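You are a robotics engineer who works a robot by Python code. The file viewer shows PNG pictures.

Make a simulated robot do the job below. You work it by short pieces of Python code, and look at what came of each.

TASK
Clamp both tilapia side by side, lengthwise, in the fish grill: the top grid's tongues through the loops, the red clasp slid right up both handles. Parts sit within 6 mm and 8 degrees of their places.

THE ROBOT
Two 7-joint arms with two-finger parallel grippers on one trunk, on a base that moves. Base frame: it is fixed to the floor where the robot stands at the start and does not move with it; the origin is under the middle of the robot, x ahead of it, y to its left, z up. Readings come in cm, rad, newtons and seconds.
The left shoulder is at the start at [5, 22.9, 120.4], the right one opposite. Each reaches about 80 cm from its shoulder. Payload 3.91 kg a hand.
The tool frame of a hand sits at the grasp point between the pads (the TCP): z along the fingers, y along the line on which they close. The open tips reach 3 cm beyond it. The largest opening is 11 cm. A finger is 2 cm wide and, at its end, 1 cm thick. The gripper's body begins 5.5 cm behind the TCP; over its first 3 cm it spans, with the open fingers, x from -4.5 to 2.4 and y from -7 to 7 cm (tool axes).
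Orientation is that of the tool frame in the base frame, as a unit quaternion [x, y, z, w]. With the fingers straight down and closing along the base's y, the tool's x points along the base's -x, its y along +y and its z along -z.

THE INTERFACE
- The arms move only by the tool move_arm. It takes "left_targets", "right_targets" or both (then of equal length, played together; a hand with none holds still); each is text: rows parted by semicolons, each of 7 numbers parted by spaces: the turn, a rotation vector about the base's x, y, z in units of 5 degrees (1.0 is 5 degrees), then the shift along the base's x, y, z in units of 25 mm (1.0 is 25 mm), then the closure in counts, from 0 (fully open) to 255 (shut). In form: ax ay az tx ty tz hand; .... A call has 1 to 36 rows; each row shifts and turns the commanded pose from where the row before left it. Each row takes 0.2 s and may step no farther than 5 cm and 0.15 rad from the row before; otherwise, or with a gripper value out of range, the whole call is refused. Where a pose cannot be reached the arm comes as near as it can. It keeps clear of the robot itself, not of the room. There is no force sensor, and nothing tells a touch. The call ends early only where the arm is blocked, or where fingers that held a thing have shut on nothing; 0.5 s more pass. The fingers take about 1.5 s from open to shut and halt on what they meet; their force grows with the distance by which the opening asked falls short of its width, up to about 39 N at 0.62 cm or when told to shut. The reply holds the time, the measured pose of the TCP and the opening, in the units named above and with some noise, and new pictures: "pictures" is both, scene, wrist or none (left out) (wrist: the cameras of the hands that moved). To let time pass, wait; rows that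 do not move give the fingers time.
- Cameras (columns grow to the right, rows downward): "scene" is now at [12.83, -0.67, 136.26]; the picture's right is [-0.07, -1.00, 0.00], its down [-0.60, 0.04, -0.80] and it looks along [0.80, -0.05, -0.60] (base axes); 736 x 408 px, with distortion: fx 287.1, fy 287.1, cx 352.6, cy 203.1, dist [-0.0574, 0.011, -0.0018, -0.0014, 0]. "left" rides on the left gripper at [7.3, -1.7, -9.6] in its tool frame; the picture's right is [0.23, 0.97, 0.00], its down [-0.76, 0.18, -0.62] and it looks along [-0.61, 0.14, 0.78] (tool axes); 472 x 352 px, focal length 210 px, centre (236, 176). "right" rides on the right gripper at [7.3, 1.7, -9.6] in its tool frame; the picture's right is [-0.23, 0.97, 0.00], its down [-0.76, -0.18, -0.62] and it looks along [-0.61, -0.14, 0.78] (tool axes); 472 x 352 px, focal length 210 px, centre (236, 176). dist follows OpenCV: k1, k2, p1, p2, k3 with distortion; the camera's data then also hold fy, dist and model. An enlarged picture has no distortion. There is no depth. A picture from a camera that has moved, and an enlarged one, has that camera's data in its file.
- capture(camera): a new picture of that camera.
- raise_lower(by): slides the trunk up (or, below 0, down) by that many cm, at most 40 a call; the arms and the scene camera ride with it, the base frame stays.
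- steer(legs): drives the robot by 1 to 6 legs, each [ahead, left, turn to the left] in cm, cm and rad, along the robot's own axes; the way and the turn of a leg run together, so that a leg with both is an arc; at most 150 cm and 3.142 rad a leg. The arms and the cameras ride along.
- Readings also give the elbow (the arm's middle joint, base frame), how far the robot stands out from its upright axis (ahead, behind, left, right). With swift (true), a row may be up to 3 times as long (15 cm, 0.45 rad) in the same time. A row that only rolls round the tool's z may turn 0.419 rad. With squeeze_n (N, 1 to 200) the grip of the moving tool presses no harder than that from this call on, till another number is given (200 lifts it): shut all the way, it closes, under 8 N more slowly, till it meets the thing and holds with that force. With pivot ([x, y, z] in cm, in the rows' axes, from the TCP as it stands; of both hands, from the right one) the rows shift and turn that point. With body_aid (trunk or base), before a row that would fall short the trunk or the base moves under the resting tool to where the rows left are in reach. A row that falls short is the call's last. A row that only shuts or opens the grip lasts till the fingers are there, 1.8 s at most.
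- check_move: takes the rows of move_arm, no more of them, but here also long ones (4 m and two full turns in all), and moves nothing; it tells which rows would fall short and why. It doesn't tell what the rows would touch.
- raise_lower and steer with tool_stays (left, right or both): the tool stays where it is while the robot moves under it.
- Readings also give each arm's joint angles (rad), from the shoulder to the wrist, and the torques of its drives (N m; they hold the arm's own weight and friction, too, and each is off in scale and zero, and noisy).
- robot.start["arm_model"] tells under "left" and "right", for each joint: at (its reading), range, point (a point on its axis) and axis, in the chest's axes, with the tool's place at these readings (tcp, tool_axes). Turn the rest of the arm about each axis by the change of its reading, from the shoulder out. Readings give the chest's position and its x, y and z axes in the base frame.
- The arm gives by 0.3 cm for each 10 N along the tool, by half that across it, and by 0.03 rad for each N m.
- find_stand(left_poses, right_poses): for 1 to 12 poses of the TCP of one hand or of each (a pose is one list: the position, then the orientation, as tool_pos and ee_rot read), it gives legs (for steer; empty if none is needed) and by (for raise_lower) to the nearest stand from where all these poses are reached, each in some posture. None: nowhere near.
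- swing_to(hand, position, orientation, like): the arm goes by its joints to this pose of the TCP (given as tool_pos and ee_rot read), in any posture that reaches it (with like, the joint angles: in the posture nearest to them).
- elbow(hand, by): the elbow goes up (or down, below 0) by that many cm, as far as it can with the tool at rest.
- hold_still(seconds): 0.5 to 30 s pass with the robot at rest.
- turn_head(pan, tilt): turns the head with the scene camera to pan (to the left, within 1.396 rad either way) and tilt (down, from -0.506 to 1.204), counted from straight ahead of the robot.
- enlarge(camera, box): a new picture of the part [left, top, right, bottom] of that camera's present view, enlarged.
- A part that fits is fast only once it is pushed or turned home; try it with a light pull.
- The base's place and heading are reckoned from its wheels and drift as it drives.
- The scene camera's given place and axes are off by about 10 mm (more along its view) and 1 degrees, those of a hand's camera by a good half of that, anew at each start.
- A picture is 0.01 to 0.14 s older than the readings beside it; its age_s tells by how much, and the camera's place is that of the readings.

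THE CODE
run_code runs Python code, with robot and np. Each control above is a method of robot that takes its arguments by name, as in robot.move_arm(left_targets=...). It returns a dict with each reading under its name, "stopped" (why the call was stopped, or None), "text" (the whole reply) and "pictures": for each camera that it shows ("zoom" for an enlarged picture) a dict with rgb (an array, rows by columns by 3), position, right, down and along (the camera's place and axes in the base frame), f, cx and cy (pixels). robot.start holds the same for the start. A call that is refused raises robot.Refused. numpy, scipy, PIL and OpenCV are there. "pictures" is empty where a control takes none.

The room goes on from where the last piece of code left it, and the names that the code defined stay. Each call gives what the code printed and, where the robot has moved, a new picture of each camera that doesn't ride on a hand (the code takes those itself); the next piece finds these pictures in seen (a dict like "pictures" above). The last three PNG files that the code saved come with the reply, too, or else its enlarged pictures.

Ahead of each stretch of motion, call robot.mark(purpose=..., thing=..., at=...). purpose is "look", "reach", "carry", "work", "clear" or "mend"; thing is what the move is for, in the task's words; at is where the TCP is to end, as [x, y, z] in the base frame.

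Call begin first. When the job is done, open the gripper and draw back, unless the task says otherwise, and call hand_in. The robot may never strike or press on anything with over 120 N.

Request:
begin()

```text
The code runs in /workdir/runs/start0.
t: 0.0
left_tool_pos: [39.86, 12.34, 123.49]
left_ee_rot: [-0.001, 1.0, 0.0, -0.001]
left_finger_gap: 11.01
left_joint angles: [1.951, 0.581, -1.335, 1.737, -1.157, 1.937, -1.869]
left_joint torques: [11.19, -1.26, 6.05, -2.29, -0.09, 0.08, 0.02]
left_elbow: [29.77, 38.12, 130.65]
right_tool_pos: [33.98, -24.03, 110.55]
right_ee_rot: [0.0, 1.0, 0.0, 0.0]
right_finger_gap: 10.97
right_joint angles: [-0.431, 2.279, 0.578, 2.232, 2.11, -1.222, 0.918]
right_joint torques: [8.14, 5.21, 5.11, -2.96, 0.1, -0.02, 0.04]
right_elbow: [15.37, -45.56, 138.77]
trunk travel left (down, up): [-42.4, 7.9]
robot x, y, heading: [-0.17, -0.03, -0.001]
stands out: [44.3, 29.5, 44.9, 53.0]
chest position: [-0.01, 0.03, 120.43]
chest axes: [[1.0, 0.0, 0.0], [0.0, 1.0, 0.0], [0.0, 0.0, 1.0]]
head pan, tilt: [-0.068, 0.641]
at 0 s; pictures: scene
```

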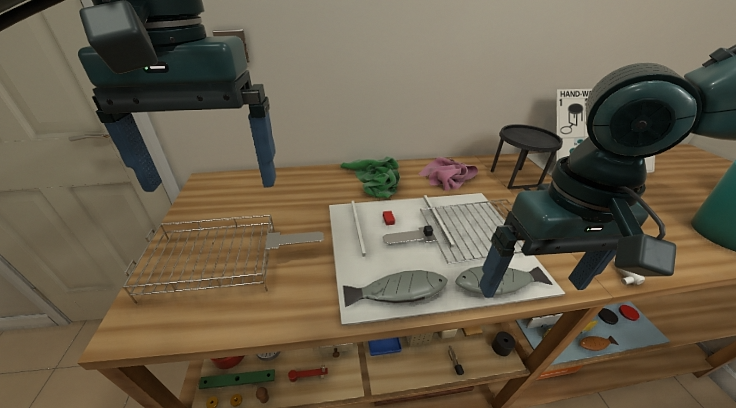

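```python
from PIL import Image
import json
print({k:v for k,v in robot.start.items() if k not in('pictures','text')})
s=robot.start['pictures']['scene']
print({k:v for k,v in s.items() if k!='rgb'})
def sv(p,n): Image.fromarray(p['rgb']).save(n)
z1=robot.enlarge(camera='scene',box=[110,190,340,320])['pictures']['zoom']
z2=robot.enlarge(camera='scene',box=[320,180,580,330])['pictures']['zoom']
z3=robot.enlarge(camera='scene',box=[360,190,480,270])['pictures']['zoom']
for z in (z1,z2,z3): print({k:v for k,v in z.items() if k!='rgb'}, z['rgb'].shape)
```

```text
{'stopped': None, 't': 0.0, 'left_tool_pos': [39.86, 12.34, 123.49], 'left_ee_rot': [-0.001, 1.0, 0.0, -0.001], 'left_finger_gap': 11.01, 'left_joint angles': [1.951, 0.581, -1.335, 1.737, -1.157, 1.937, -1.869], 'left_joint torques': [11.19, -1.26, 6.05, -2.29, -0.09, 0.08, 0.02], 'left_elbow': [29.77, 38.12, 130.65], 'right_tool_pos': [33.98, -24.03, 110.55], 'right_ee_rot': [0.0, 1.0, 0.0, 0.0], 'right_finger_gap': 10.97, 'right_joint angles': [-0.431, 2.279, 0.578, 2.232, 2.11, -1.222, 0.918], 'right_joint torques': [8.14, 5.21, 5.11, -2.96, 0.1, -0.02, 0.04], 'right_elbow': [15.37, -45.56, 138.77], 'trunk travel left (down, up)': [-42.4, 7.9], 'robot x, y, heading': [-0.17, -0.03, -0.001], 'stands out': [44.3, 29.5, 44.9, 53.0], 'chest position': [-0.01, 0.03, 120.43], 'chest axes': [[1.0, 0.0, 0.0], [0.0, 1.0, 0.0], [0.0, 0.0, 1.0]], 'head pan, tilt': [-0.068, 0.641], 'arm_model': {'left': {'at': [1.9511, 0.58154, -1.3343, 1.73678, -1.15785, 1.93714, -1.8689], 'range': [[-1.15192, 2.96706], [-0.40143, 2.56563], [-2.56563, 2.56563], [0.03491, 2.51327], [-2.86234, 2.86234], [-2.00713, 2.00713], [-3.00197, 3.00197]], 'point': [[5.0, 16.46, 0.0], [5.0, 22.9, 0.0], [12.22, 28.01, 2.89], [29.87, 38.3, 10.45], [34.18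, 30.56, 14.64], [39.79, 12.36, 21.96], [39.79, 12.36, 16.46]], 'axis': [[0.0, -1.0, 0.0], [-0.3713, 0.0, 0.9285], [-0.7759, -0.5493, -0.3103], [0.4804, -0.1957, -0.8549], [-0.275, 0.892, -0.3588], [0.9556, 0.2947, 0.0002], [-0.0003, 0.0005, 1.0]], 'slides': [False, False, False, False, False, False, False], 'tcp': [39.79, 12.35, 2.96], 'tool_axes': [[-1.0, -0.0011, -0.0003], [-0.0011, 1.0, -0.0005], [0.0003, -0.0005, -1.0]]}, 'right': {'at': [-0.43075, 2.27888, 0.57718, 2.23297, 2.11045, -1.22138, 0.91839], 'range': [[-1.15192, 2.96706], [-0.40143, 2.56563], [-2.56563, 2.56563], [0.03491, 2.51327], [-2.86234, 2.86234], [-2.00713, 2.00713], [-3.00197, 3.00197]], 'point': [[5.0, -16.46, 0.0], [5.0, -22.9, 0.0], [7.53, -29.96, 5.5], [15.29, -45.74, 18.38], [22.34, -39.33, 16.06], [33.97, -24.09, 9.07], [33.96, -24.09, 3.57]], 'axis': [[0.0, -1.0, 0.0], [-0.9087, 0.0, 0.4175], [0.2715, -0.7596, 0.591], [-0.2302, 0.545, 0.8062], [0.57, 0.747, -0.3422], [0.7949, -0.6067, -0.0003], [-0.0001, 0.0003, -1.0]], 'slides': [False, False, False, False, False, False, False], 'tcp': [33.96, -24.08, -9.93], 'tool_axes': [[-1.0, -0.0005, 0.0001], [-0.0005, 1.0, 0.0003], [-0.0001, 0.0003, -1.0]]}}}
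{'position': array([ 12.83,  -0.67, 136.26]), 'right': array([-0.0674, -0.9977,  0.    ]), 'down': array([-0.5957,  0.0402, -0.8022]), 'along': array([ 0.8003, -0.0541, -0.5971]), 'f': 287.1, 'cx': 352.6, 'cy': 203.1, 'fy': 287.1, 'dist': array([-0.0574,  0.011 , -0.0018, -0.0014,  0.    ]), 'model': 'radial', 'age_s': 0.091}
{'position': array([ 12.83,  -0.67, 136.26]), 'right': array([-0.0674, -0.9977,  0.    ]), 'down': array([-0.5957,  0.0402, -0.8022]), 'along': array([ 0.8003, -0.0541, -0.5971]), 'f': 865.0, 'cx': 768.5, 'cy': 39.4, 'age_s': 0.091} (410, 736, 3)
{'position': array([ 12.83,  -0.67, 136.26]), 'right': array([-0.0674, -0.9977,  0.    ]), 'down': array([-0.5957,  0.0402, -0.8022]), 'along': array([ 0.8003, -0.0541, -0.5971]), 'f': 747.7, 'cx': 99.5, 'cy': 61.4, 'age_s': 0.091} (410, 736, 3)
{'position': array([ 12.83,  -0.67, 136.26]), 'right': array([-0.0674, -0.9977,  0.    ]), 'down': array([-0.5957,  0.0402, -0.8022]), 'along': array([ 0.8003, -0.0541, -0.5971]), 'f': 1447.5, 'cx': 22.5, 'cy': 66.1, 'age_s': 0.091} (410, 736, 3)
at 0 s; pictures: 002_zoom.png, 003_zoom.png, 004_zoom.png
```

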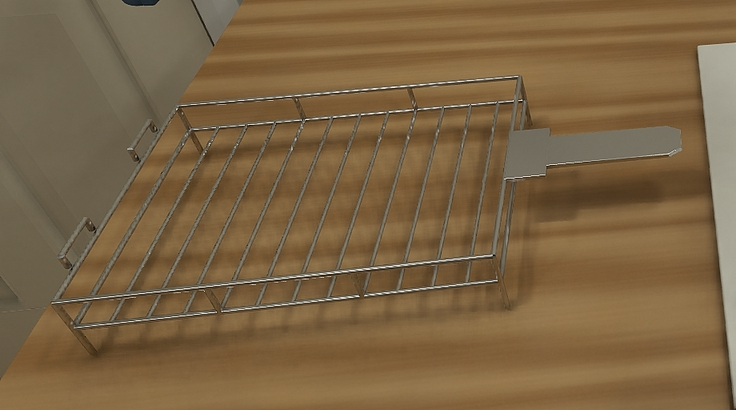

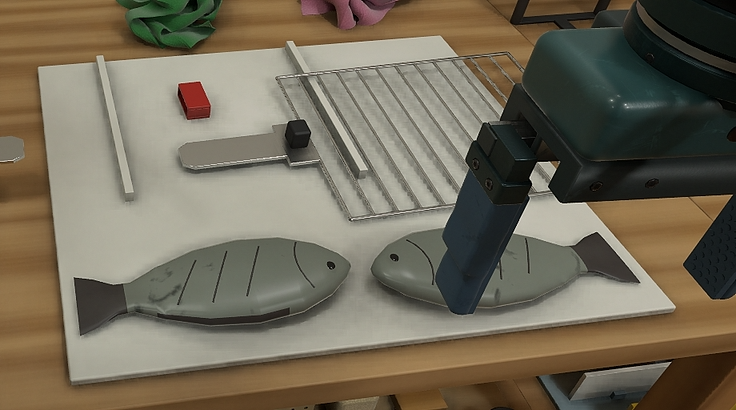

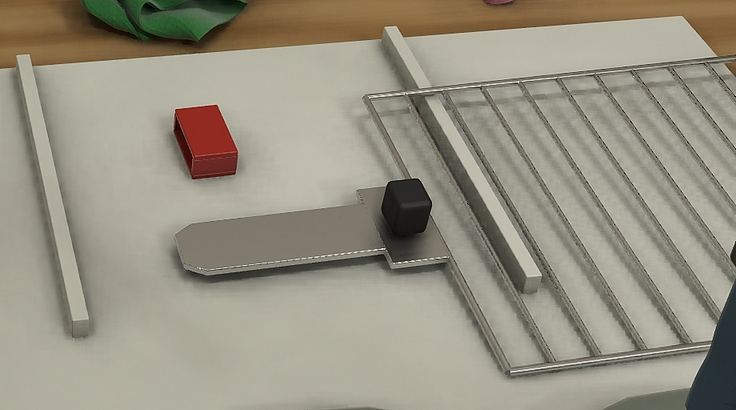

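```python
L0=robot.capture(camera='left')['pictures']['left']
R0=robot.capture(camera='right')['pictures']['right']
for z in (L0,R0): print({k:v for k,v in z.items() if k!='rgb'}, z['rgb'].shape)
sv(L0,'L0.png'); sv(R0,'R0.png')
z4=robot.enlarge(camera='scene',box=[440,185,560,270])['pictures']['zoom']; sv(z4,'z4.png')
```

```text
{'position': array([ 32.47,  10.64, 133.04]), 'right': array([-2.280e-01,  9.737e-01,  2.000e-04]), 'down': array([0.7608, 0.178 , 0.6242]), 'along': array([ 0.6077,  0.1424, -0.7813]), 'f': 209.7, 'cx': 236.0, 'cy': 176.0, 'age_s': 0.086} (352, 472, 3)
{'position': array([ 26.63, -22.37, 120.1 ]), 'right': array([ 2.269e-01,  9.740e-01, -5.000e-04]), 'down': array([ 0.7621, -0.1773,  0.6228]), 'along': array([ 0.6065, -0.1417, -0.7824]), 'f': 209.7, 'cx': 236.0, 'cy': 176.0, 'age_s': 0.104} (352, 472, 3)
at 0 s; pictures: L0.png, R0.png, z4.png
```

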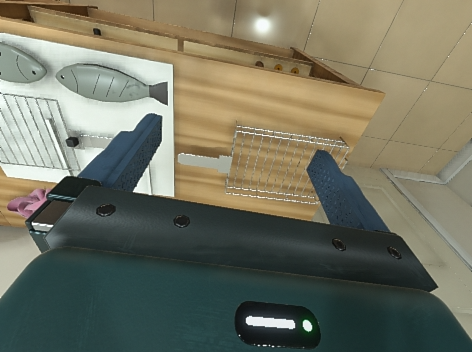

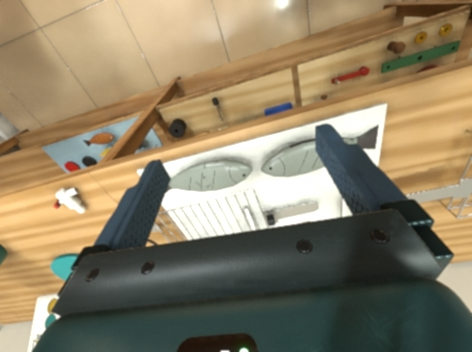

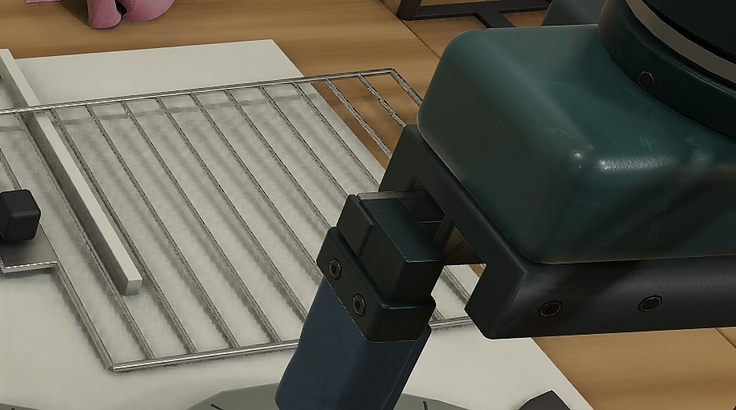

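```python
import cv2
from scipy.spatial.transform import Rotation as Rot
def ray(p,u,v):
    x=(u-p['cx'])/p['f']; y=(v-p['cy'])/p.get('fy',p['f'])
    if p.get('dist') is not None:
        K=np.array([[p['f'],0,p['cx']],[0,p['fy'],p['cy']],[0,0,1]])
        x,y=cv2.undistortPoints(np.array([[[u,v]]],float),K,np.array(p['dist']))[0,0]
    d=np.array(p['along'])+x*np.array(p['right'])+y*np.array(p['down'])
    return np.array(p['position']),d/np.linalg.norm(d)
def onz(p,u,v,z):
    o,d=ray(p,u,v); return o+d*(z-o[2])/d[2]
def tri(*obs):
    A=np.zeros((3,3));b=np.zeros(3);rs=[]
    for p,u,v in obs:
        o,d=ray(p,u,v);M=np.eye(3)-np.outer(d,d);A+=M;b+=M@o;rs.append((o,M))
    X=np.linalg.solve(A,b)
    return X.round(2),[round(float(np.linalg.norm(M@(X-o))),2) for o,M in rs]
def proj(p,X):
    d=np.asarray(X,float)-p['position']; z=d@p['along']; x=d@p['right']/z; y=d@p['down']/z
    if p.get('dist') is not None:
        k1,k2,p1,p2,k3=p['dist'];r2=x*x+y*y;k=1+k1*r2+k2*r2*r2
        x,y=x*k+2*p1*x*y+p2*(r2+2*x*x),y*k+p1*(r2+2*y*y)+2*p2*x*y
    return np.array([p['cx']+p['f']*x,p['cy']+p.get('fy',p['f'])*y])
def zoom(cam,box,name=None):
    z=robot.enlarge(camera=cam,box=box)['pictures']['zoom']
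    if name: sv(z,name)
    return z
La=zoom('left',[170,100,360,220],'La.png')
Lb=zoom('left',[0,30,190,200],'Lb.png')
Ra=zoom('right',[130,100,400,250],'Ra.png')
print(La['rgb'].shape)
```

```text
(352, 472, 3)
at 0 s; pictures: La.png, Lb.png, Ra.png
```

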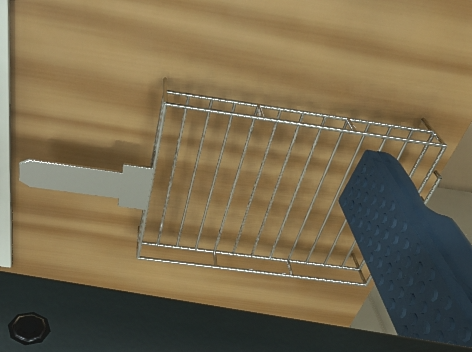

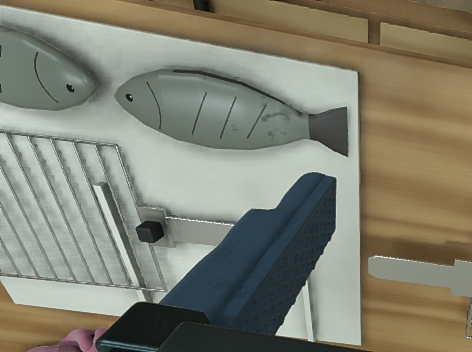

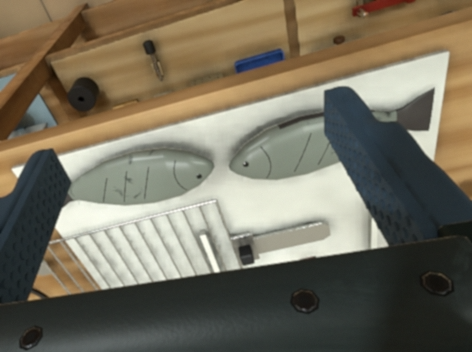

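```python
print('trayNL',tri((z2,71,381),(Lb,358,71),(Ra,449,51)), tri((z2,71,381),(Lb,358,71)),tri((Lb,358,71),(Ra,449,51)),tri((z2,71,381),(Ra,449,51)))
print('trayNR',tri((z2,676,308),(Ra,11,168)))
print('trayFL',tri((z2,38,67),(Lb,361,343)))
print('eye1',tri((z2,331,265),(Lb,128,98),(Ra,246,164)),tri((Lb,128,98),(Ra,246,164)))
print('eye2',tri((z2,394,258),(Lb,71,88),(Ra,198,177)),tri((Lb,71,88),(Ra,198,177)))
print('gridNL',tri((z2,351,218),(Lb,117,146),(Ra,215,201)),tri((Lb,117,146),(Ra,215,201)))
print('bask top NR',tri((z1,493,256),(La,164,103)))
print('bask top FR',tri((z1,520,77),(La,138,257)))
print('bask top NL',tri((z1,54,302),(La,445,145)))
print('bask top FL',tri((z1,178,107),(La,366,283)))
print('bask foot NR',tri((z1,508,308),(La,166,79)))
print('bask foot NL',tri((z1,96,354),(La,423,119)))
print('bask bot NR',tri((z1,498,281),(La,166,92)))
print('bask handle tip',tri((z1,681,141),(La,20,173)))
```

```text
trayNL (array([44.28, -0.3 , 83.89]), [0.84, 0.19, 0.68]) (array([45.03, -0.69, 81.18]), [0.11, 0.11]) (array([44.53, -0.16, 84.38]), [0.21, 0.21]) (array([43.9 , -0.53, 84.45]), [0.74, 0.74])
trayNR (array([ 45.46, -47.19,  86.94]), [0.91, 0.91])
trayFL (array([84.77,  1.79, 82.24]), [0.12, 0.12])
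eye1 (array([ 51.  , -21.58,  87.15]), [0.93, 0.29, 0.69]) (array([ 51.25, -21.24,  87.56]), [0.21, 0.21])
eye2 (array([ 51.56, -27.08,  86.88]), [0.95, 0.3, 0.85]) (array([ 51.78, -26.68,  87.35]), [0.39, 0.39])
gridNL (array([ 57.87, -26.09,  84.59]), [0.9, 0.33, 0.73]) (array([ 58.08, -25.73,  84.95]), [0.33, 0.33])
bask top NR (array([54.66, 16.09, 86.84]), [0.25, 0.25])
bask top FR (array([75.46, 17.63, 86.55]), [0.19, 0.19])
bask top NL (array([53.07, 45.69, 86.18]), [0.2, 0.2])
bask top FL (array([74.24, 47.54, 85.62]), [0.14, 0.14])
bask foot NR (array([55.2 , 16.38, 80.01]), [0.2, 0.2])
bask foot NL (array([53.56, 46.29, 79.37]), [0.14, 0.14])
bask bot NR (array([54.96, 16.37, 83.65]), [0.26, 0.26])
bask handle tip (array([66.47,  2.89, 86.2 ]), [0.26, 0.26])
at 0 s; pictures: none, as the robot has not moved
```

```python
def mosaic(ps,name,cols=2):
    ims=[p['rgb'] if isinstance(p,dict) else p for p in ps]
    h=max(i.shape[0] for i in ims);w=max(i.shape[1] for i in ims)
    rows=(len(ims)+cols-1)//cols
    M=np.zeros((h*rows,w*cols,3),np.uint8)
    for k,i in enumerate(ims):
        r,c=divmod(k,cols);M[r*h:r*h+i.shape[0],c*w:c*w+i.shape[1]]=i
    Image.fromarray(M).save(name)
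sLL=zoom('scene',[90,135,212,203]); sLR=zoom('scene',[205,130,327,198])
sRL=zoom('scene',[435,240,557,308]); sRR=zoom('scene',[530,235,652,303])
mosaic([sLL,sLR,sRL,sRR],'m1.png')
lA=zoom('left',[100,100,190,167]); lB=zoom('left',[285,135,375,202])
rA=zoom('right',[105,145,195,212]); rB=zoom('right',[290,110,380,177])
mosaic([lA,lB,rA,rB],'m2.png')
sb1=zoom('scene',[112,212,200,300]); sb2=zoom('scene',[240,212,340,270]); sc=zoom('scene',[372,203,408,232]); sk=zoom('scene',[408,218,448,248])
mosaic([sb1,sb2,sc,sk],'m3.png')
```

```text
at 0 s; pictures: m1.png, m2.png, m3.png
```

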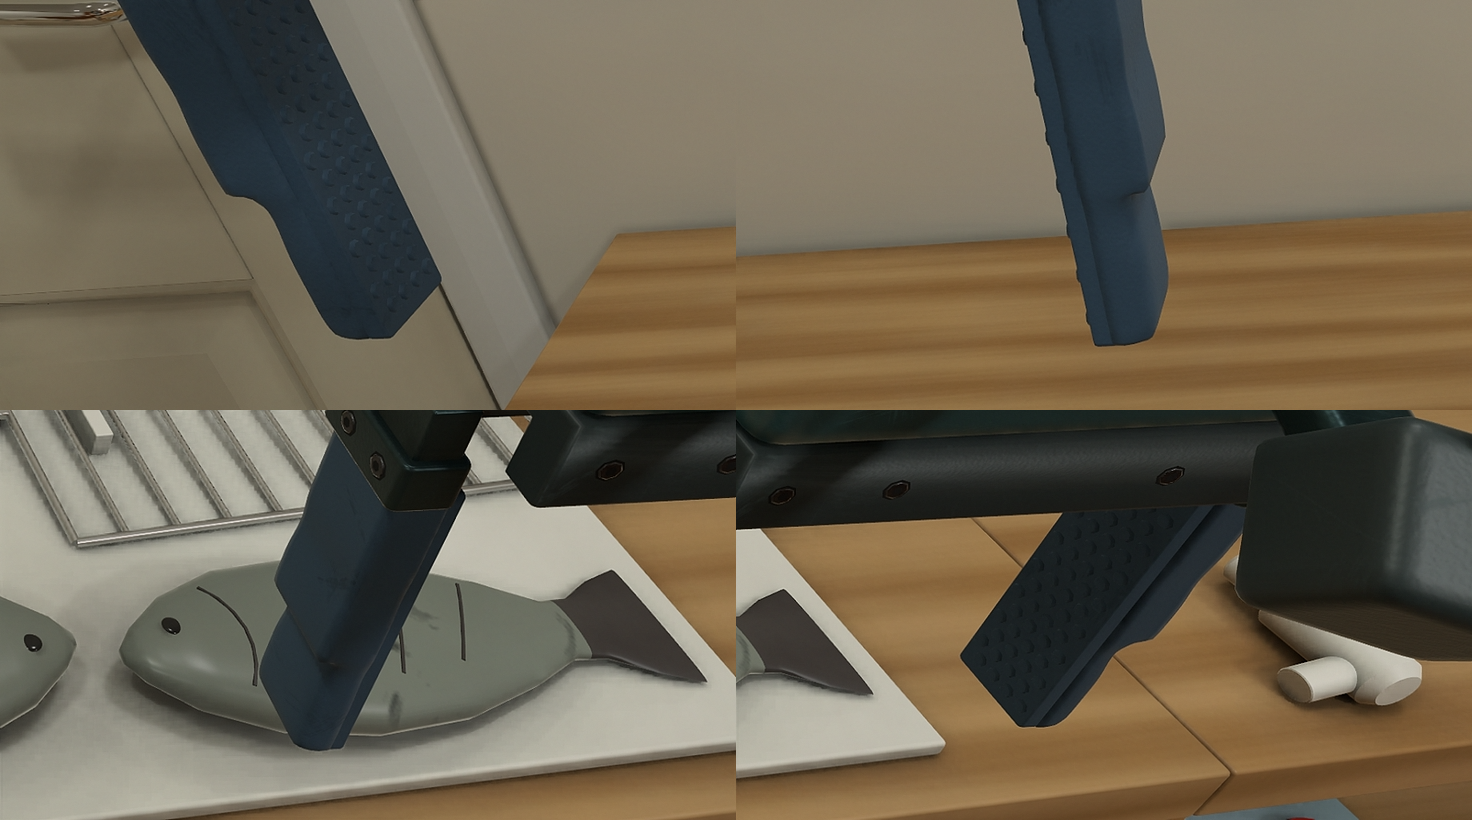

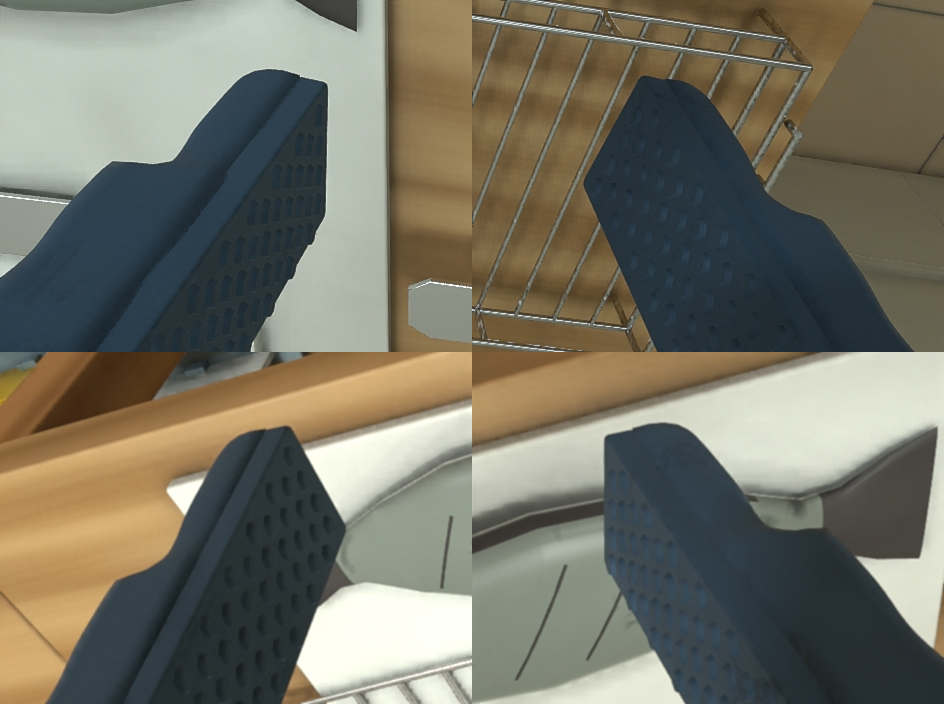

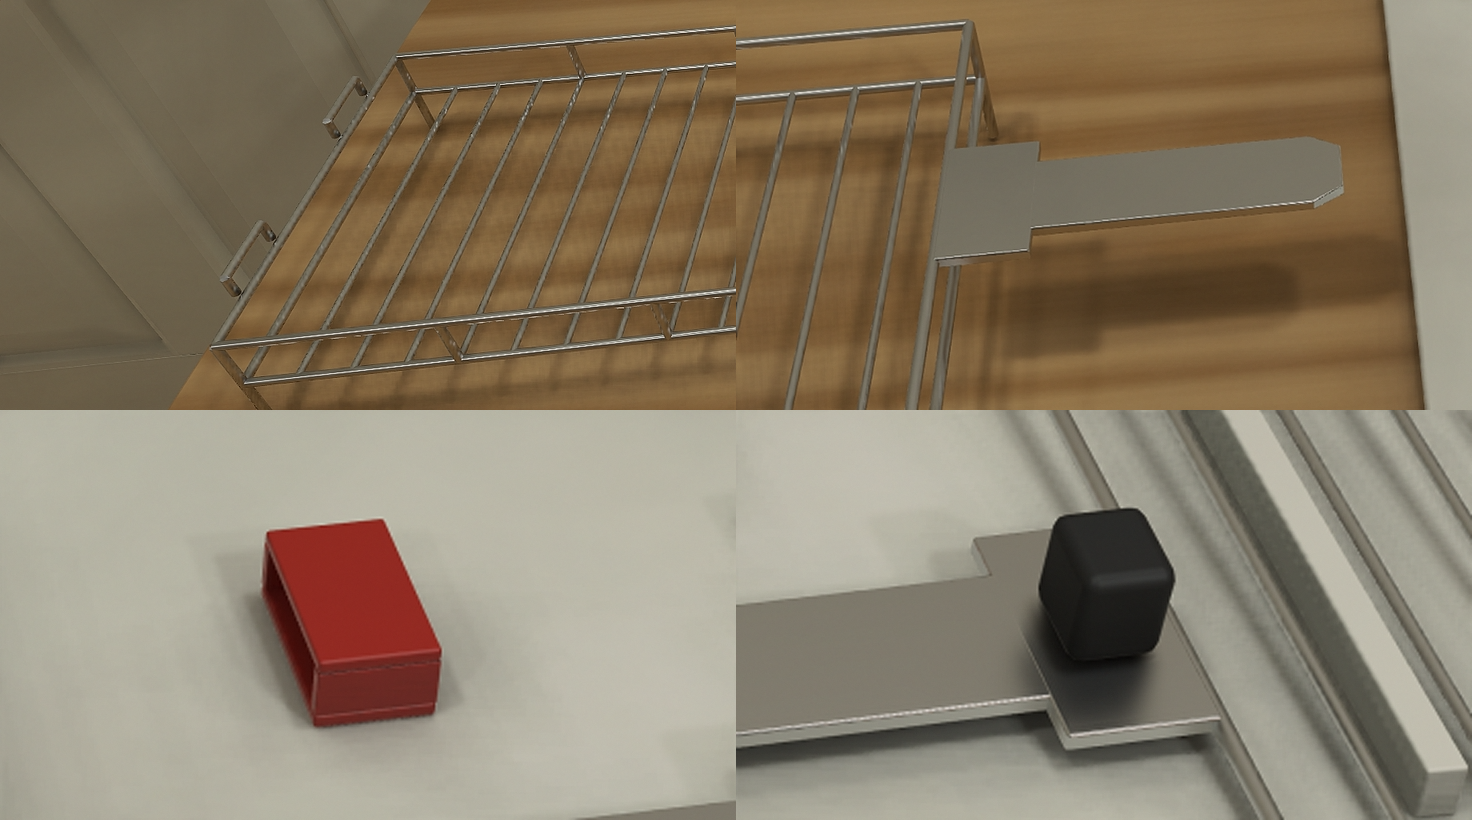

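```python
from scipy.optimize import least_squares
CAL={c:np.zeros(6) for c in('scene','left','right')}
def cal(p,c,e=None):
    e=CAL[c] if e is None else e
    R=np.array([p['right'],p['down'],p['along']]).T
    U,_,Vt=np.linalg.svd(R);R=U@Vt
    R2=R@Rot.from_rotvec(e[:3]).as_matrix()
    q=dict(p);q['position']=np.array(p['position'])+R@e[3:];q['right'],q['down'],q['along']=R2.T
    return q
def pose(r,h): return np.array(r[h+'_tool_pos']),Rot.from_quat(r[h+'_ee_rot']).as_matrix()
PL0=pose(robot.start,'left');PR0=pose(robot.start,'right')
OBS=[] # (cam,pic,u,v,name)
FO=[]  # (cam,pic,u,v,pose,sx,sy,gap)
def add(name,*o):
    for c,p,u,v in o: OBS.append((c,p,u,v,name))
S,Lc,Rc='scene','left','right'
add('trayNL',(S,z2,71,381),(Lc,Lb,358,71),(Rc,Ra,449,51))
add('trayNR',(S,sRR,944-736,745-410),(Rc,rA,167,488-352))
add('trayFL',(S,z2,38,67),(Lc,Lb,361,343))
add('eye1',(S,sRL,33,643-410),(Lc,Lb,128,98),(Rc,Ra,246,164))
add('eye2',(S,sRL,171,626-410),(Lc,Lb,71,88),(Rc,Ra,198,177))
add('gridNL',(S,sRL,76,543-410),(Lc,Lb,117,146),(Rc,Ra,215,201))
add('bTNR',(S,z1,493,256),(Lc,La,164,103))
add('bTFR',(S,sb2,969-736,23),(Lc,La,138,257))
add('bTNL',(S,sb1,214,348),(Lc,lB,809-472,68))
add('bTFL',(S,sb1,398,58),(Lc,La,366,283))
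add('bFNR',(S,z1,508,308),(Lc,La,166,79))
add('bFNL',(S,z1,96,354),(Lc,lB,761-472,11))
add('bBNR',(S,z1,498,281),(Lc,La,166,92))
add('bBNL',(S,sb1,247,382),(Lc,lB,785-472,41))
add('bBFL',(S,sb1,416,93),(Lc,lB,630-472,330))
FO+= [(S,sLL,391,338,PL0,1,1,11),(S,sLL,442,283,PL0,-1,1,11),(S,sLR,1095-736,346,PL0,1,-1,11),
      (S,sRL,342,749-410,PR0,1,1,11),(S,sRR,1018-736,727-410,PR0,1,-1,11),(S,sRR,960-736,656-410,PR0,-1,-1,11),
      (Lc,lA,327,81,PL0,1,-1,11),(Lc,lA,325,215,PL0,-1,-1,11),(Lc,lB,641-472,74,PL0,1,1,11),(Lc,lB,583-472,183,PL0,-1,1,11),
      (Rc,rA,288,425-352,PR0,1,-1,11),(Rc,rA,346,528-352,PR0,-1,-1,11),(Rc,rB,604-472,436-352,PR0,1,1,11),(Rc,rB,605-472,562-352,PR0,-1,1,11)]
PTS={}
def BA(extra=None,verbose=True):
    names=sorted({o[4] for o in OBS})
    names=[n for n in names if sum(o[4]==n for o in OBS)>1]
    X0=[tri(*[(cal(o[1],o[0]),o[2],o[3]) for o in OBS if o[4]==n])[0] for n in names]
    obs=[o for o in OBS if o[4] in names]
    def unpack(x):
        return {c:x[6*i:6*i+6] for i,c in enumerate(CAL)},x[18:21],dict(zip(names,x[21:].reshape(-1,3)))
    def f(x):
        E,g,P=unpack(x);r=[]
        for c,p,u,v,n in obs: r+=list((proj(cal(p,c,E[c]),P[n])-[u,v])/np.hypot(1.2,p['f']*0.0012))
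        for c,p,u,v,(t,R),sx,sy,gap in FO:
            X=t+R@np.array([sx*(1+g[0]),sy*(gap/2+g[1]),3+g[2]]);d=np.linalg.norm(X-p['position'])
            r+=list((proj(cal(p,c,E[c]),X)-[u,v])/(p['f']*0.06/d))
        for c in E:
            k=1 if c=='scene' else .6
            r+=list(E[c][:3]/(0.012*k))+list(E[c][3:]/(np.array([.7,.7,1.2])*k))
        r+=list(g/0.1)
        if extra: r+=list(extra(P))
        return np.array(r)
    x0=np.concatenate([CAL[c] for c in CAL]+[np.zeros(3)]+X0)
    sol=least_squares(f,x0);E,g,P=unpack(sol.x)
    for c in E: CAL[c]=E[c].copy()
    PTS.update(P)
    C=np.linalg.inv(sol.jac.T@sol.jac);sd=np.sqrt(np.diag(C))
    if verbose:
        print('cost',sol.cost,len(sol.fun),'g',g.round(2))
        for c in E: print(c,np.degrees(E[c][:3]).round(2),E[c][3:].round(2))
        for i,n in enumerate(names): print(n,P[n].round(2),sd[21+3*i:24+3*i].round(2),[ (o[0][0],np.round(sol.fun[2*k:2*k+2],1).tolist()) for k,o in enumerate(obs) if o[4]==n and np.abs(sol.fun[2*k:2*k+2]).max()>1.5])
        print('fingers',sol.fun[2*len(obs):2*len(obs)+2*len(FO)].round(1))
def ex(P):
    r=[]
    for grp in(['trayNL','trayNR','trayFL'],['bTNR','bTFR','bTNL','bTFL'],['bFNR','bFNL'],['bBNR','bBNL','bBFL']):
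        z=np.array([P[n][2] for n in grp]);r+=list((z-z.mean())/0.05)
    return r
BA(ex)
```

```text
cost 10.462241303533954 129 g [-0.05  0.06  0.03]
scene [ 0.13 -0.09  0.16] [-0.13 -0.89  0.98]
left [0.35 0.03 0.01] [-0.37  0.39 -0.59]
right [-0.09  0.07  0.44] [-0.02 -0.4  -0.66]
bBFL [70.61 43.91 87.7 ] [0.55 0.45 0.48] []
bBNL [51.47 42.47 87.7 ] [0.33 0.41 0.48] []
bBNR [53.24 15.45 87.7 ] [0.34 0.16 0.48] []
bFNL [51.47 42.55 84.67] [0.34 0.41 0.51] []
bFNR [53.27 15.38 84.67] [0.35 0.16 0.51] []
bTFL [70.2  43.52 90.53] [0.51 0.42 0.43] []
bTFR [72.18 16.59 90.53] [0.51 0.18 0.42] []
bTNL [51.24 42.35 90.52] [0.31 0.38 0.42] []
bTNR [53.05 15.21 90.53] [0.31 0.15 0.42] []
eye1 [ 50.56 -21.2   88.46] [0.23 0.14 0.32] []
eye2 [ 51.1  -26.57  88.23] [0.25 0.17 0.34] []
gridNL [ 57.35 -25.66  85.78] [0.31 0.19 0.39] []
trayFL [81.79  1.85 85.6 ] [0.52 0.17 0.33] []
trayNL [43.91 -0.41 85.6 ] [0.19 0.09 0.32] []
trayNR [ 46.78 -48.14  85.6 ] [0.23 0.33 0.33] []
fingers [ 0.1  0.5  0.2 -0.5 -0.6  0.1  0.1 -0.2  0.4 -0.1 -0.5  0.3 -0.4  0.8
 -0.4  0.2  0.2 -0.   0.1 -0.6 -0.  -0.  -0.2 -0.1  0.1 -0.2 -0.  -0. ]
at 0 s; pictures: none, as the robot has not moved
```

```python
from PIL import ImageDraw
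def ortho(p,c,x0,x1,y0,y1,z,s=20,grid=2):
    q=cal(p,c)
    ys=np.arange(y1,y0,-1/s);xs=np.arange(x1,x0,-1/s)
    Y,X=np.meshgrid(ys,xs);D=np.stack([X,Y,np.full_like(X,z)],-1)-q['position']
    zz=D@q['along'];a=D@q['right']/zz;b=D@q['down']/zz
    if q.get('dist') is not None:
        k1,k2,p1,p2,k3=q['dist'];r2=a*a+b*b;k=1+k1*r2+k2*r2*r2
        a,b=a*k+2*p1*a*b+p2*(r2+2*a*a),b*k+p1*(r2+2*b*b)+2*p2*a*b
    im=cv2.remap(p['rgb'],(q['cx']+q['f']*a).astype('f4'),(q['cy']+q['f']*b).astype('f4'),cv2.INTER_CUBIC)
    I=Image.fromarray(im);d=ImageDraw.Draw(I)
    for x in np.arange(np.ceil(x0/grid)*grid,x1,grid):
        d.text((0,(x1-x)*s-5),f'{x:g}',fill=(255,255,0))
        for y in np.arange(np.ceil(y0/grid)*grid,y1,grid):
            u,v=(y1-y)*s,(x1-x)*s;d.line([u-2,v,u+2,v],fill=(0,255,255));d.line([u,v-2,u,v+2],fill=(0,255,255))
    for y in np.arange(np.ceil(y0/grid)*grid,y1,grid): d.text(((y1-y)*s-6,0),f'{y:g}',fill=(255,255,0))
    return np.array(I)
sf1=zoom('scene',[335,255,455,322]); sf2=zoom('scene',[445,250,565,317])
lf1=zoom('left',[48,40,178,137]); rf2=zoom('right',[160,140,270,222]);rf1=zoom('right',[255,110,390,210])
mosaic([ortho(sf1,S,43,57,-26,0,87),ortho(sf2,S,44,58,-49,-23,87),ortho(lf1,Lc,43,57,-26,0,87),ortho(Lb,Lc,44,58,-49,-23,87),ortho(rf1,Rc,43,57,-26,0,87),ortho(rf2,Rc,44,58,-49,-23,87)],'m1.png')
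mosaic([sf1,sf2,lf1,rf2],'m2.png')
mosaic([ortho(z2,S,54,84,-56,4,86.5,s=16),ortho(z1,S,48,78,-4,50,90.5,s=16)],'m3.png',cols=1)
```

```text
at 0 s; pictures: m1.png, m2.png, m3.png
```

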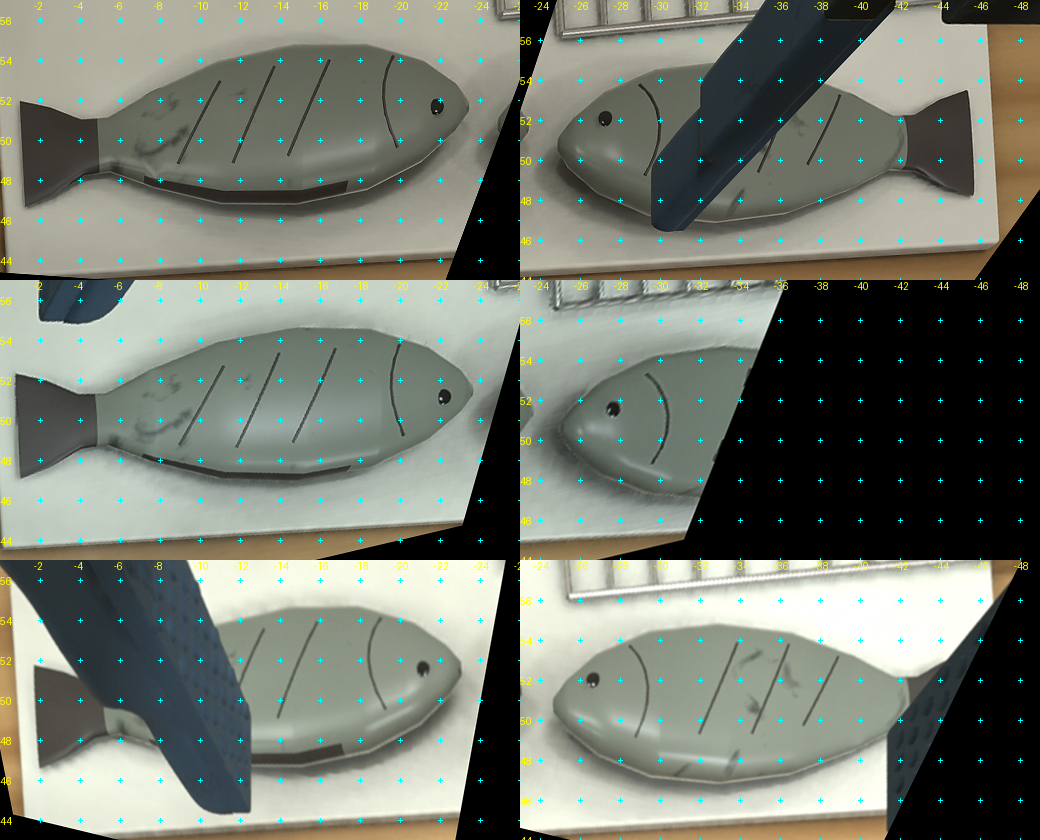

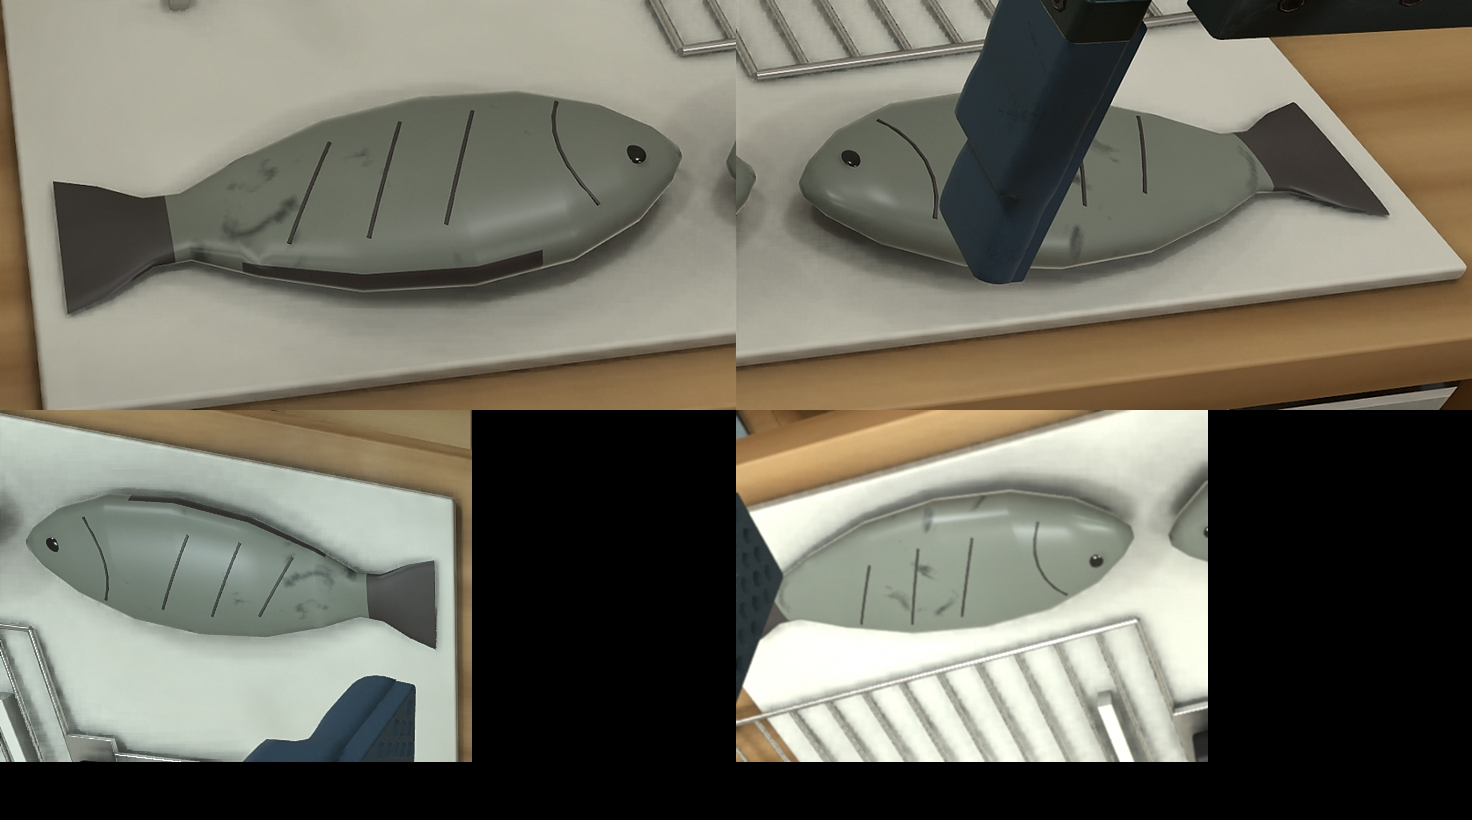

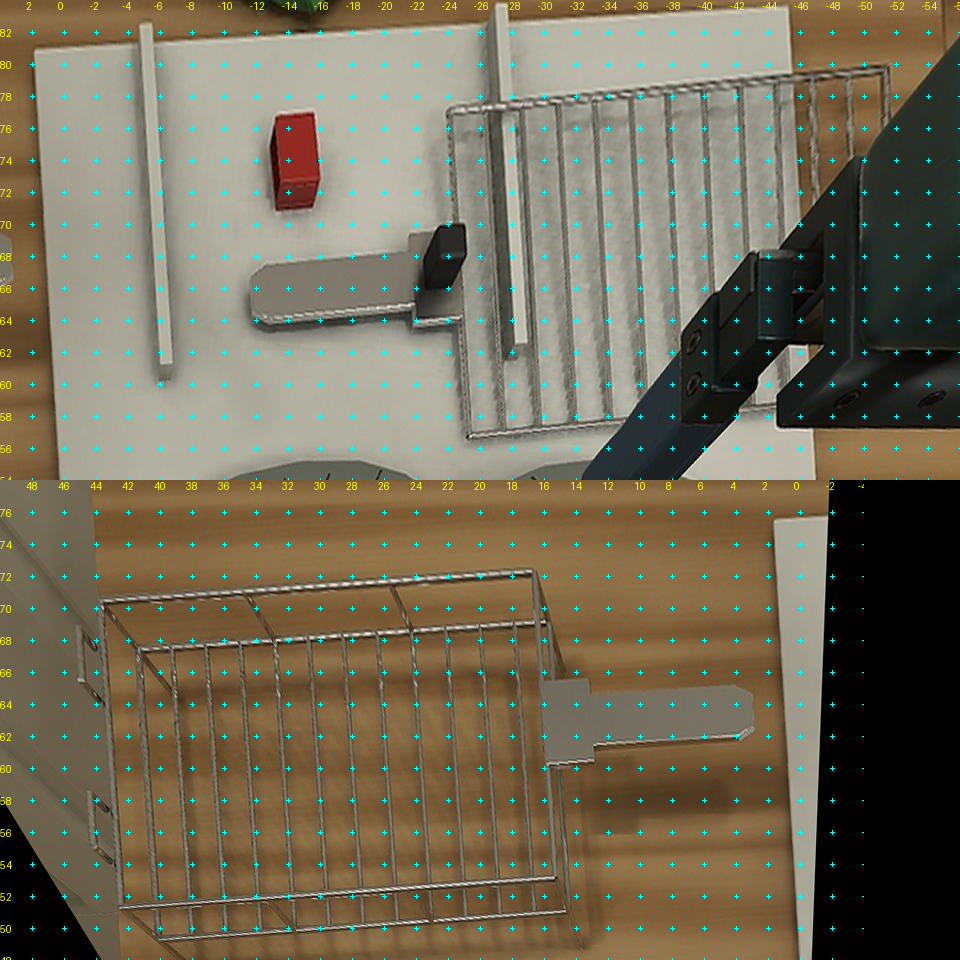

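```python
R0m=np.diag([-1.,1,-1])
def Rt(yaw,rx=0,ry=0): return (Rot.from_euler('y',ry,degrees=True)*Rot.from_euler('x',rx,degrees=True)*Rot.from_euler('z',yaw,degrees=True)).as_matrix()@R0m
def P7(p,R): return [float(v) for v in list(p)+list(Rot.from_matrix(R).as_quat())]
sq=cal(s,S)
for n,uv in dict(NL=(79,363),FL=(194,174),N2=(598,303),F2=(490,157),clothG=(378,195),clothP=(450,190),stool=(512,188)).items(): print(n,onz(sq,*uv,85).round(1))
print('shelf post',tri((sq,372,394),(cal(R0,Rc),295,66),(cal(L0,Lc),181,39)))
allp=[P7([50.8,-14.3,89],Rt(95)),P7([50.8,-33,89],Rt(90)),P7([66,28,91],Rt(94)),P7([57.5,32,91],Rt(94)),P7([66.5,-23,90],Rt(4)),P7([62.7,14.5,94],Rt(184)),P7([73.5,-14.3,89],Rt(92)),P7([63,11,93],Rt(94))]
print(robot.find_stand(right_poses=allp)['text'])
print(robot.find_stand(left_poses=[P7([50.8,-14.3,89],Rt(-85))],right_poses=[allp[1]])['text'])
print(robot.find_stand(right_poses=[allp[6]])['text'])
print(robot.find_stand(right_poses=allp[3:])['text'])
print(robot.find_stand(right_poses=[P7([85,-23,89],Rt(0))],left_poses=[P7([85,23,89],Rt(0))])['text'])
print('finger step',tri((cal(sLL,S),227,193),(cal(lB,Lc),823-472,220)),tri((cal(sLL,S),268,208),(cal(lB,Lc),772-472,199)),PL0[0])
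```

```text
NL [39.1 46.5 85. ]
FL [104.7  49.9  85. ]
N2 [ 44.2 -54.4  85. ]
F2 [109.5 -60.7  85. ]
clothG [ 87.  -13.4  85. ]
clothP [ 88.2 -37.   85. ]
stool [ 87.8 -58.1  85. ]
shelf post (array([44.4 , -7.14, 46.91]), [0.8, 0.3, 0.6])
legs: [[7.5, 7.5, 0.0], [0.0, 0.0, 1.047]]
by: 0.0
legs: [[7.5, -7.5, 0.0]]
by: -10.0
legs: [[7.5, 0.0, 0.0], [0.0, 0.0, 0.524]]
by: -10.0
legs: [[7.5, 0.0, 0.0], [0.0, 0.0, 1.047]]
by: 0.0
legs: None
by: None
finger step (array([ 38.78,  19.19, 123.5 ]), [0.01, 0.01]) (array([ 38.83,  18.71, 123.17]), [0.02, 0.02]) [ 39.86  12.34 123.49]
at 0 s; pictures: scene
```

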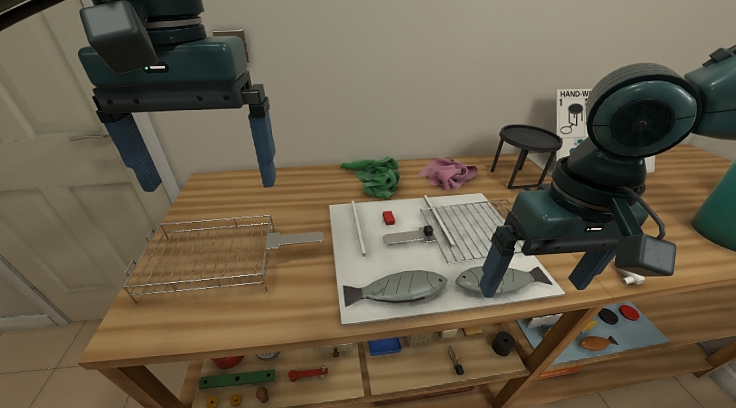

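```python
import time
def snap(cam,box=None,pts=None,k=6,pad=10):
    base=robot.capture(camera=cam)['pictures'][cam];H,W=base['rgb'].shape[:2]
    if box is None:
        uv=np.array([proj(cal(base,cam),X) for X in pts]);box=[*(uv.min(0)-pad),*(uv.max(0)+pad)]
    l,t,r,b=max(0,box[0]),max(0,box[1]),min(W,box[2]),min(H,box[3])
    tw,th=int(W/k),int(H/k)
    nx=max(1,int(np.ceil((r-l-tw)/(tw*.85)))+1);ny=max(1,int(np.ceil((b-t-th)/(th*.8)))+1)
    tiles=[]
    for x in (np.linspace(l,r-tw,nx) if nx>1 else [(l+r-tw)/2]):
        for y in (np.linspace(t,b-th,ny) if ny>1 else [(t+b-th)/2]):
            x=int(np.clip(x,0,W-tw));y=int(np.clip(y,0,H-th));tiles.append(zoom(cam,[x,y,x+tw,y+th]))
    F=base['f']*k
    xs=[(a-z['cx'])/z['f'] for z in tiles for a in(0,W)];ys=[(a-z['cy'])/z['f'] for z in tiles for a in(0,H)]
    cx,cy=-min(xs)*F,-min(ys)*F;w,h=int((max(xs)-min(xs))*F),int((max(ys)-min(ys))*F)
    im=np.zeros((h,w,3),np.uint8)
    for z in tiles:
        a=F/z['f'];M=np.array([[a,0,cx-.5-a*(z['cx']-.5)],[0,a,cy-.5-a*(z['cy']-.5)]])
        wi=cv2.warpAffine(z['rgb'],M,(w,h),flags=cv2.INTER_CUBIC);m=np.zeros((H,W),np.uint8);m[3:-3,3:-3]=1
        m=cv2.warpAffine(m,M,(w,h),flags=cv2.INTER_NEAREST)>0;im[m]=wi[m]
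    out={kk:np.mean([z[kk] for z in tiles],0) for kk in('position','right','down','along')}
    out.update(f=F,cx=cx,cy=cy,rgb=im,cam=cam);return out
t0=time.time()
S0=snap('scene',[112,185,570,330]);L0h=snap('left',[0,35,360,215],k=5);R0h=snap('right',[130,95,472,245],k=4)
print(time.time()-t0,S0['rgb'].shape)
AM=robot.start['arm_model']
def fk(h,q):
    m=AM[h];R=np.eye(3);t=np.zeros(3);pts=[]
    for i in range(7):
        a=np.array(m['axis'][i]);a/=np.linalg.norm(a);p=np.array(m['point'][i]);pts.append(R@p+t)
        Ri=Rot.from_rotvec(a*(q[i]-m['at'][i])).as_matrix();t=t+R@(p-Ri@p);R=R@Ri
    return R@np.array(m['tcp'])+t,R@np.array(m['tool_axes']).T,pts
def ik(h,p,R,q0,base):
    bx,by,bz,th=base;Rb=Rot.from_euler('z',th).as_matrix();pc=Rb.T@(np.array(p)-[bx,by,bz]);Rc_=Rb.T@R
    lo,hi=np.array(AM[h]['range']).T
    def f(q):
        t,Rq,_=fk(h,q);return np.r_[t-pc,30*Rot.from_matrix(Rq@Rc_.T).as_rotvec(),0.05*(q-q0)]
    sol=least_squares(f,np.clip(q0,lo+.03,hi-.03),bounds=(lo+.02,hi-.02));return sol.x,np.linalg.norm(sol.fun[:6]),Rb@fk(h,sol.x)[2][3]+[bx,by,bz]
for sg in (1,-1):
  q=np.array(AM['right']['at']);o=0 if sg>0 else -180
  for n,p,y in [('f1',[50.8,-14.3,89],95+o),('far',[66,28,91],94+o),('f2',[50.8,-33,89],90+o),('near',[57.5,32,91],94+o),('knob',[66.5,-23,90],4),('mid',[58,-5,100],94),('gp',[62.7,14.5,94],184),('clasp',[73.5,-14.3,89],92),('cp',[63,11,93],94)]:
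    q,e,el=ik('right',p,Rt(y),q,[7,15,120.4,0.384]);print(n,q.round(2),round(e,2),el.round(0))
Image.fromarray(S0['rgb']).resize((1400,int(1400*S0['rgb'].shape[0]/S0['rgb'].shape[1]))).save('m1.png');sv(R0h,'m2.png')
```

```text
22.081135988235474 (913, 2881, 3)
f1 [-0.43  2.01 -0.34  2.07  1.6  -0.69 -0.76] 0.0 [ 37. -28. 131.]
far [-1.13  2.55  0.79  1.68  1.91 -0.84 -0.4 ] 14.54 [ 49. -10. 130.]
f2 [-1.13  1.13  0.95  1.68  1.36 -1.37 -1.44] 0.0 [ 21. -35. 114.]
near [ 0.8  -0.18 -0.42  1.17  0.19 -1.96 -0.76] 0.0 [ 39.  10. 100.]
knob [ 0.48  0.58  0.49  1.29  0.23 -1.99 -0.31] 0.0 [ 39. -16.  99.]
mid [ 0.52  1.05 -0.29  1.94  1.23 -1.99 -0.75] 0.0 [ 39. -25. 107.]
gp [ 0.95  0.57 -0.85  1.51  1.01 -1.85 -2.15] 0.0 [ 47. -10. 106.]
clasp [ 0.82  0.88 -0.55  0.99  0.98 -1.62 -1.37] 0.0 [ 44. -20. 108.]
cp [ 0.8   0.57 -0.65  1.56  0.9  -1.92 -0.69] 0.0 [ 45. -11. 103.]
f1 [-0.49  2.09 -0.34  2.07  1.65 -0.6   2.37] 0.0 [ 38. -26. 133.]
far [-1.13  2.55  0.79  1.68  1.91 -0.84  2.74] 14.54 [ 49. -10. 130.]
f2 [-1.13  1.13  0.95  1.68  1.36 -1.37  1.7 ] 0.0 [ 21. -35. 114.]
near [-1.13  2.55  0.86  1.86  1.81 -0.84  2.96] 15.52 [ 49. -10. 130.]
knob [-1.13  1.87  0.56  1.29  1.89 -1.06  0.18] 0.0 [ 40. -28. 123.]
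mid [-0.85  1.9   0.68  1.94  1.7  -1.31 -0.68] 0.0 [ 40. -28. 127.]
gp [-1.13  2.55  0.71  1.63  1.96 -0.94 -2.07] 2.71 [ 49. -10. 130.]
clasp [-1.13  2.46  0.    1.15  2.76 -0.77 -1.58] 2.21 [ 49. -14. 129.]
cp [-1.13  2.55  0.62  1.61  2.   -0.9  -0.57] 1.1 [ 49. -10. 130.]
at 0 s; pictures: m1.png, m2.png
```

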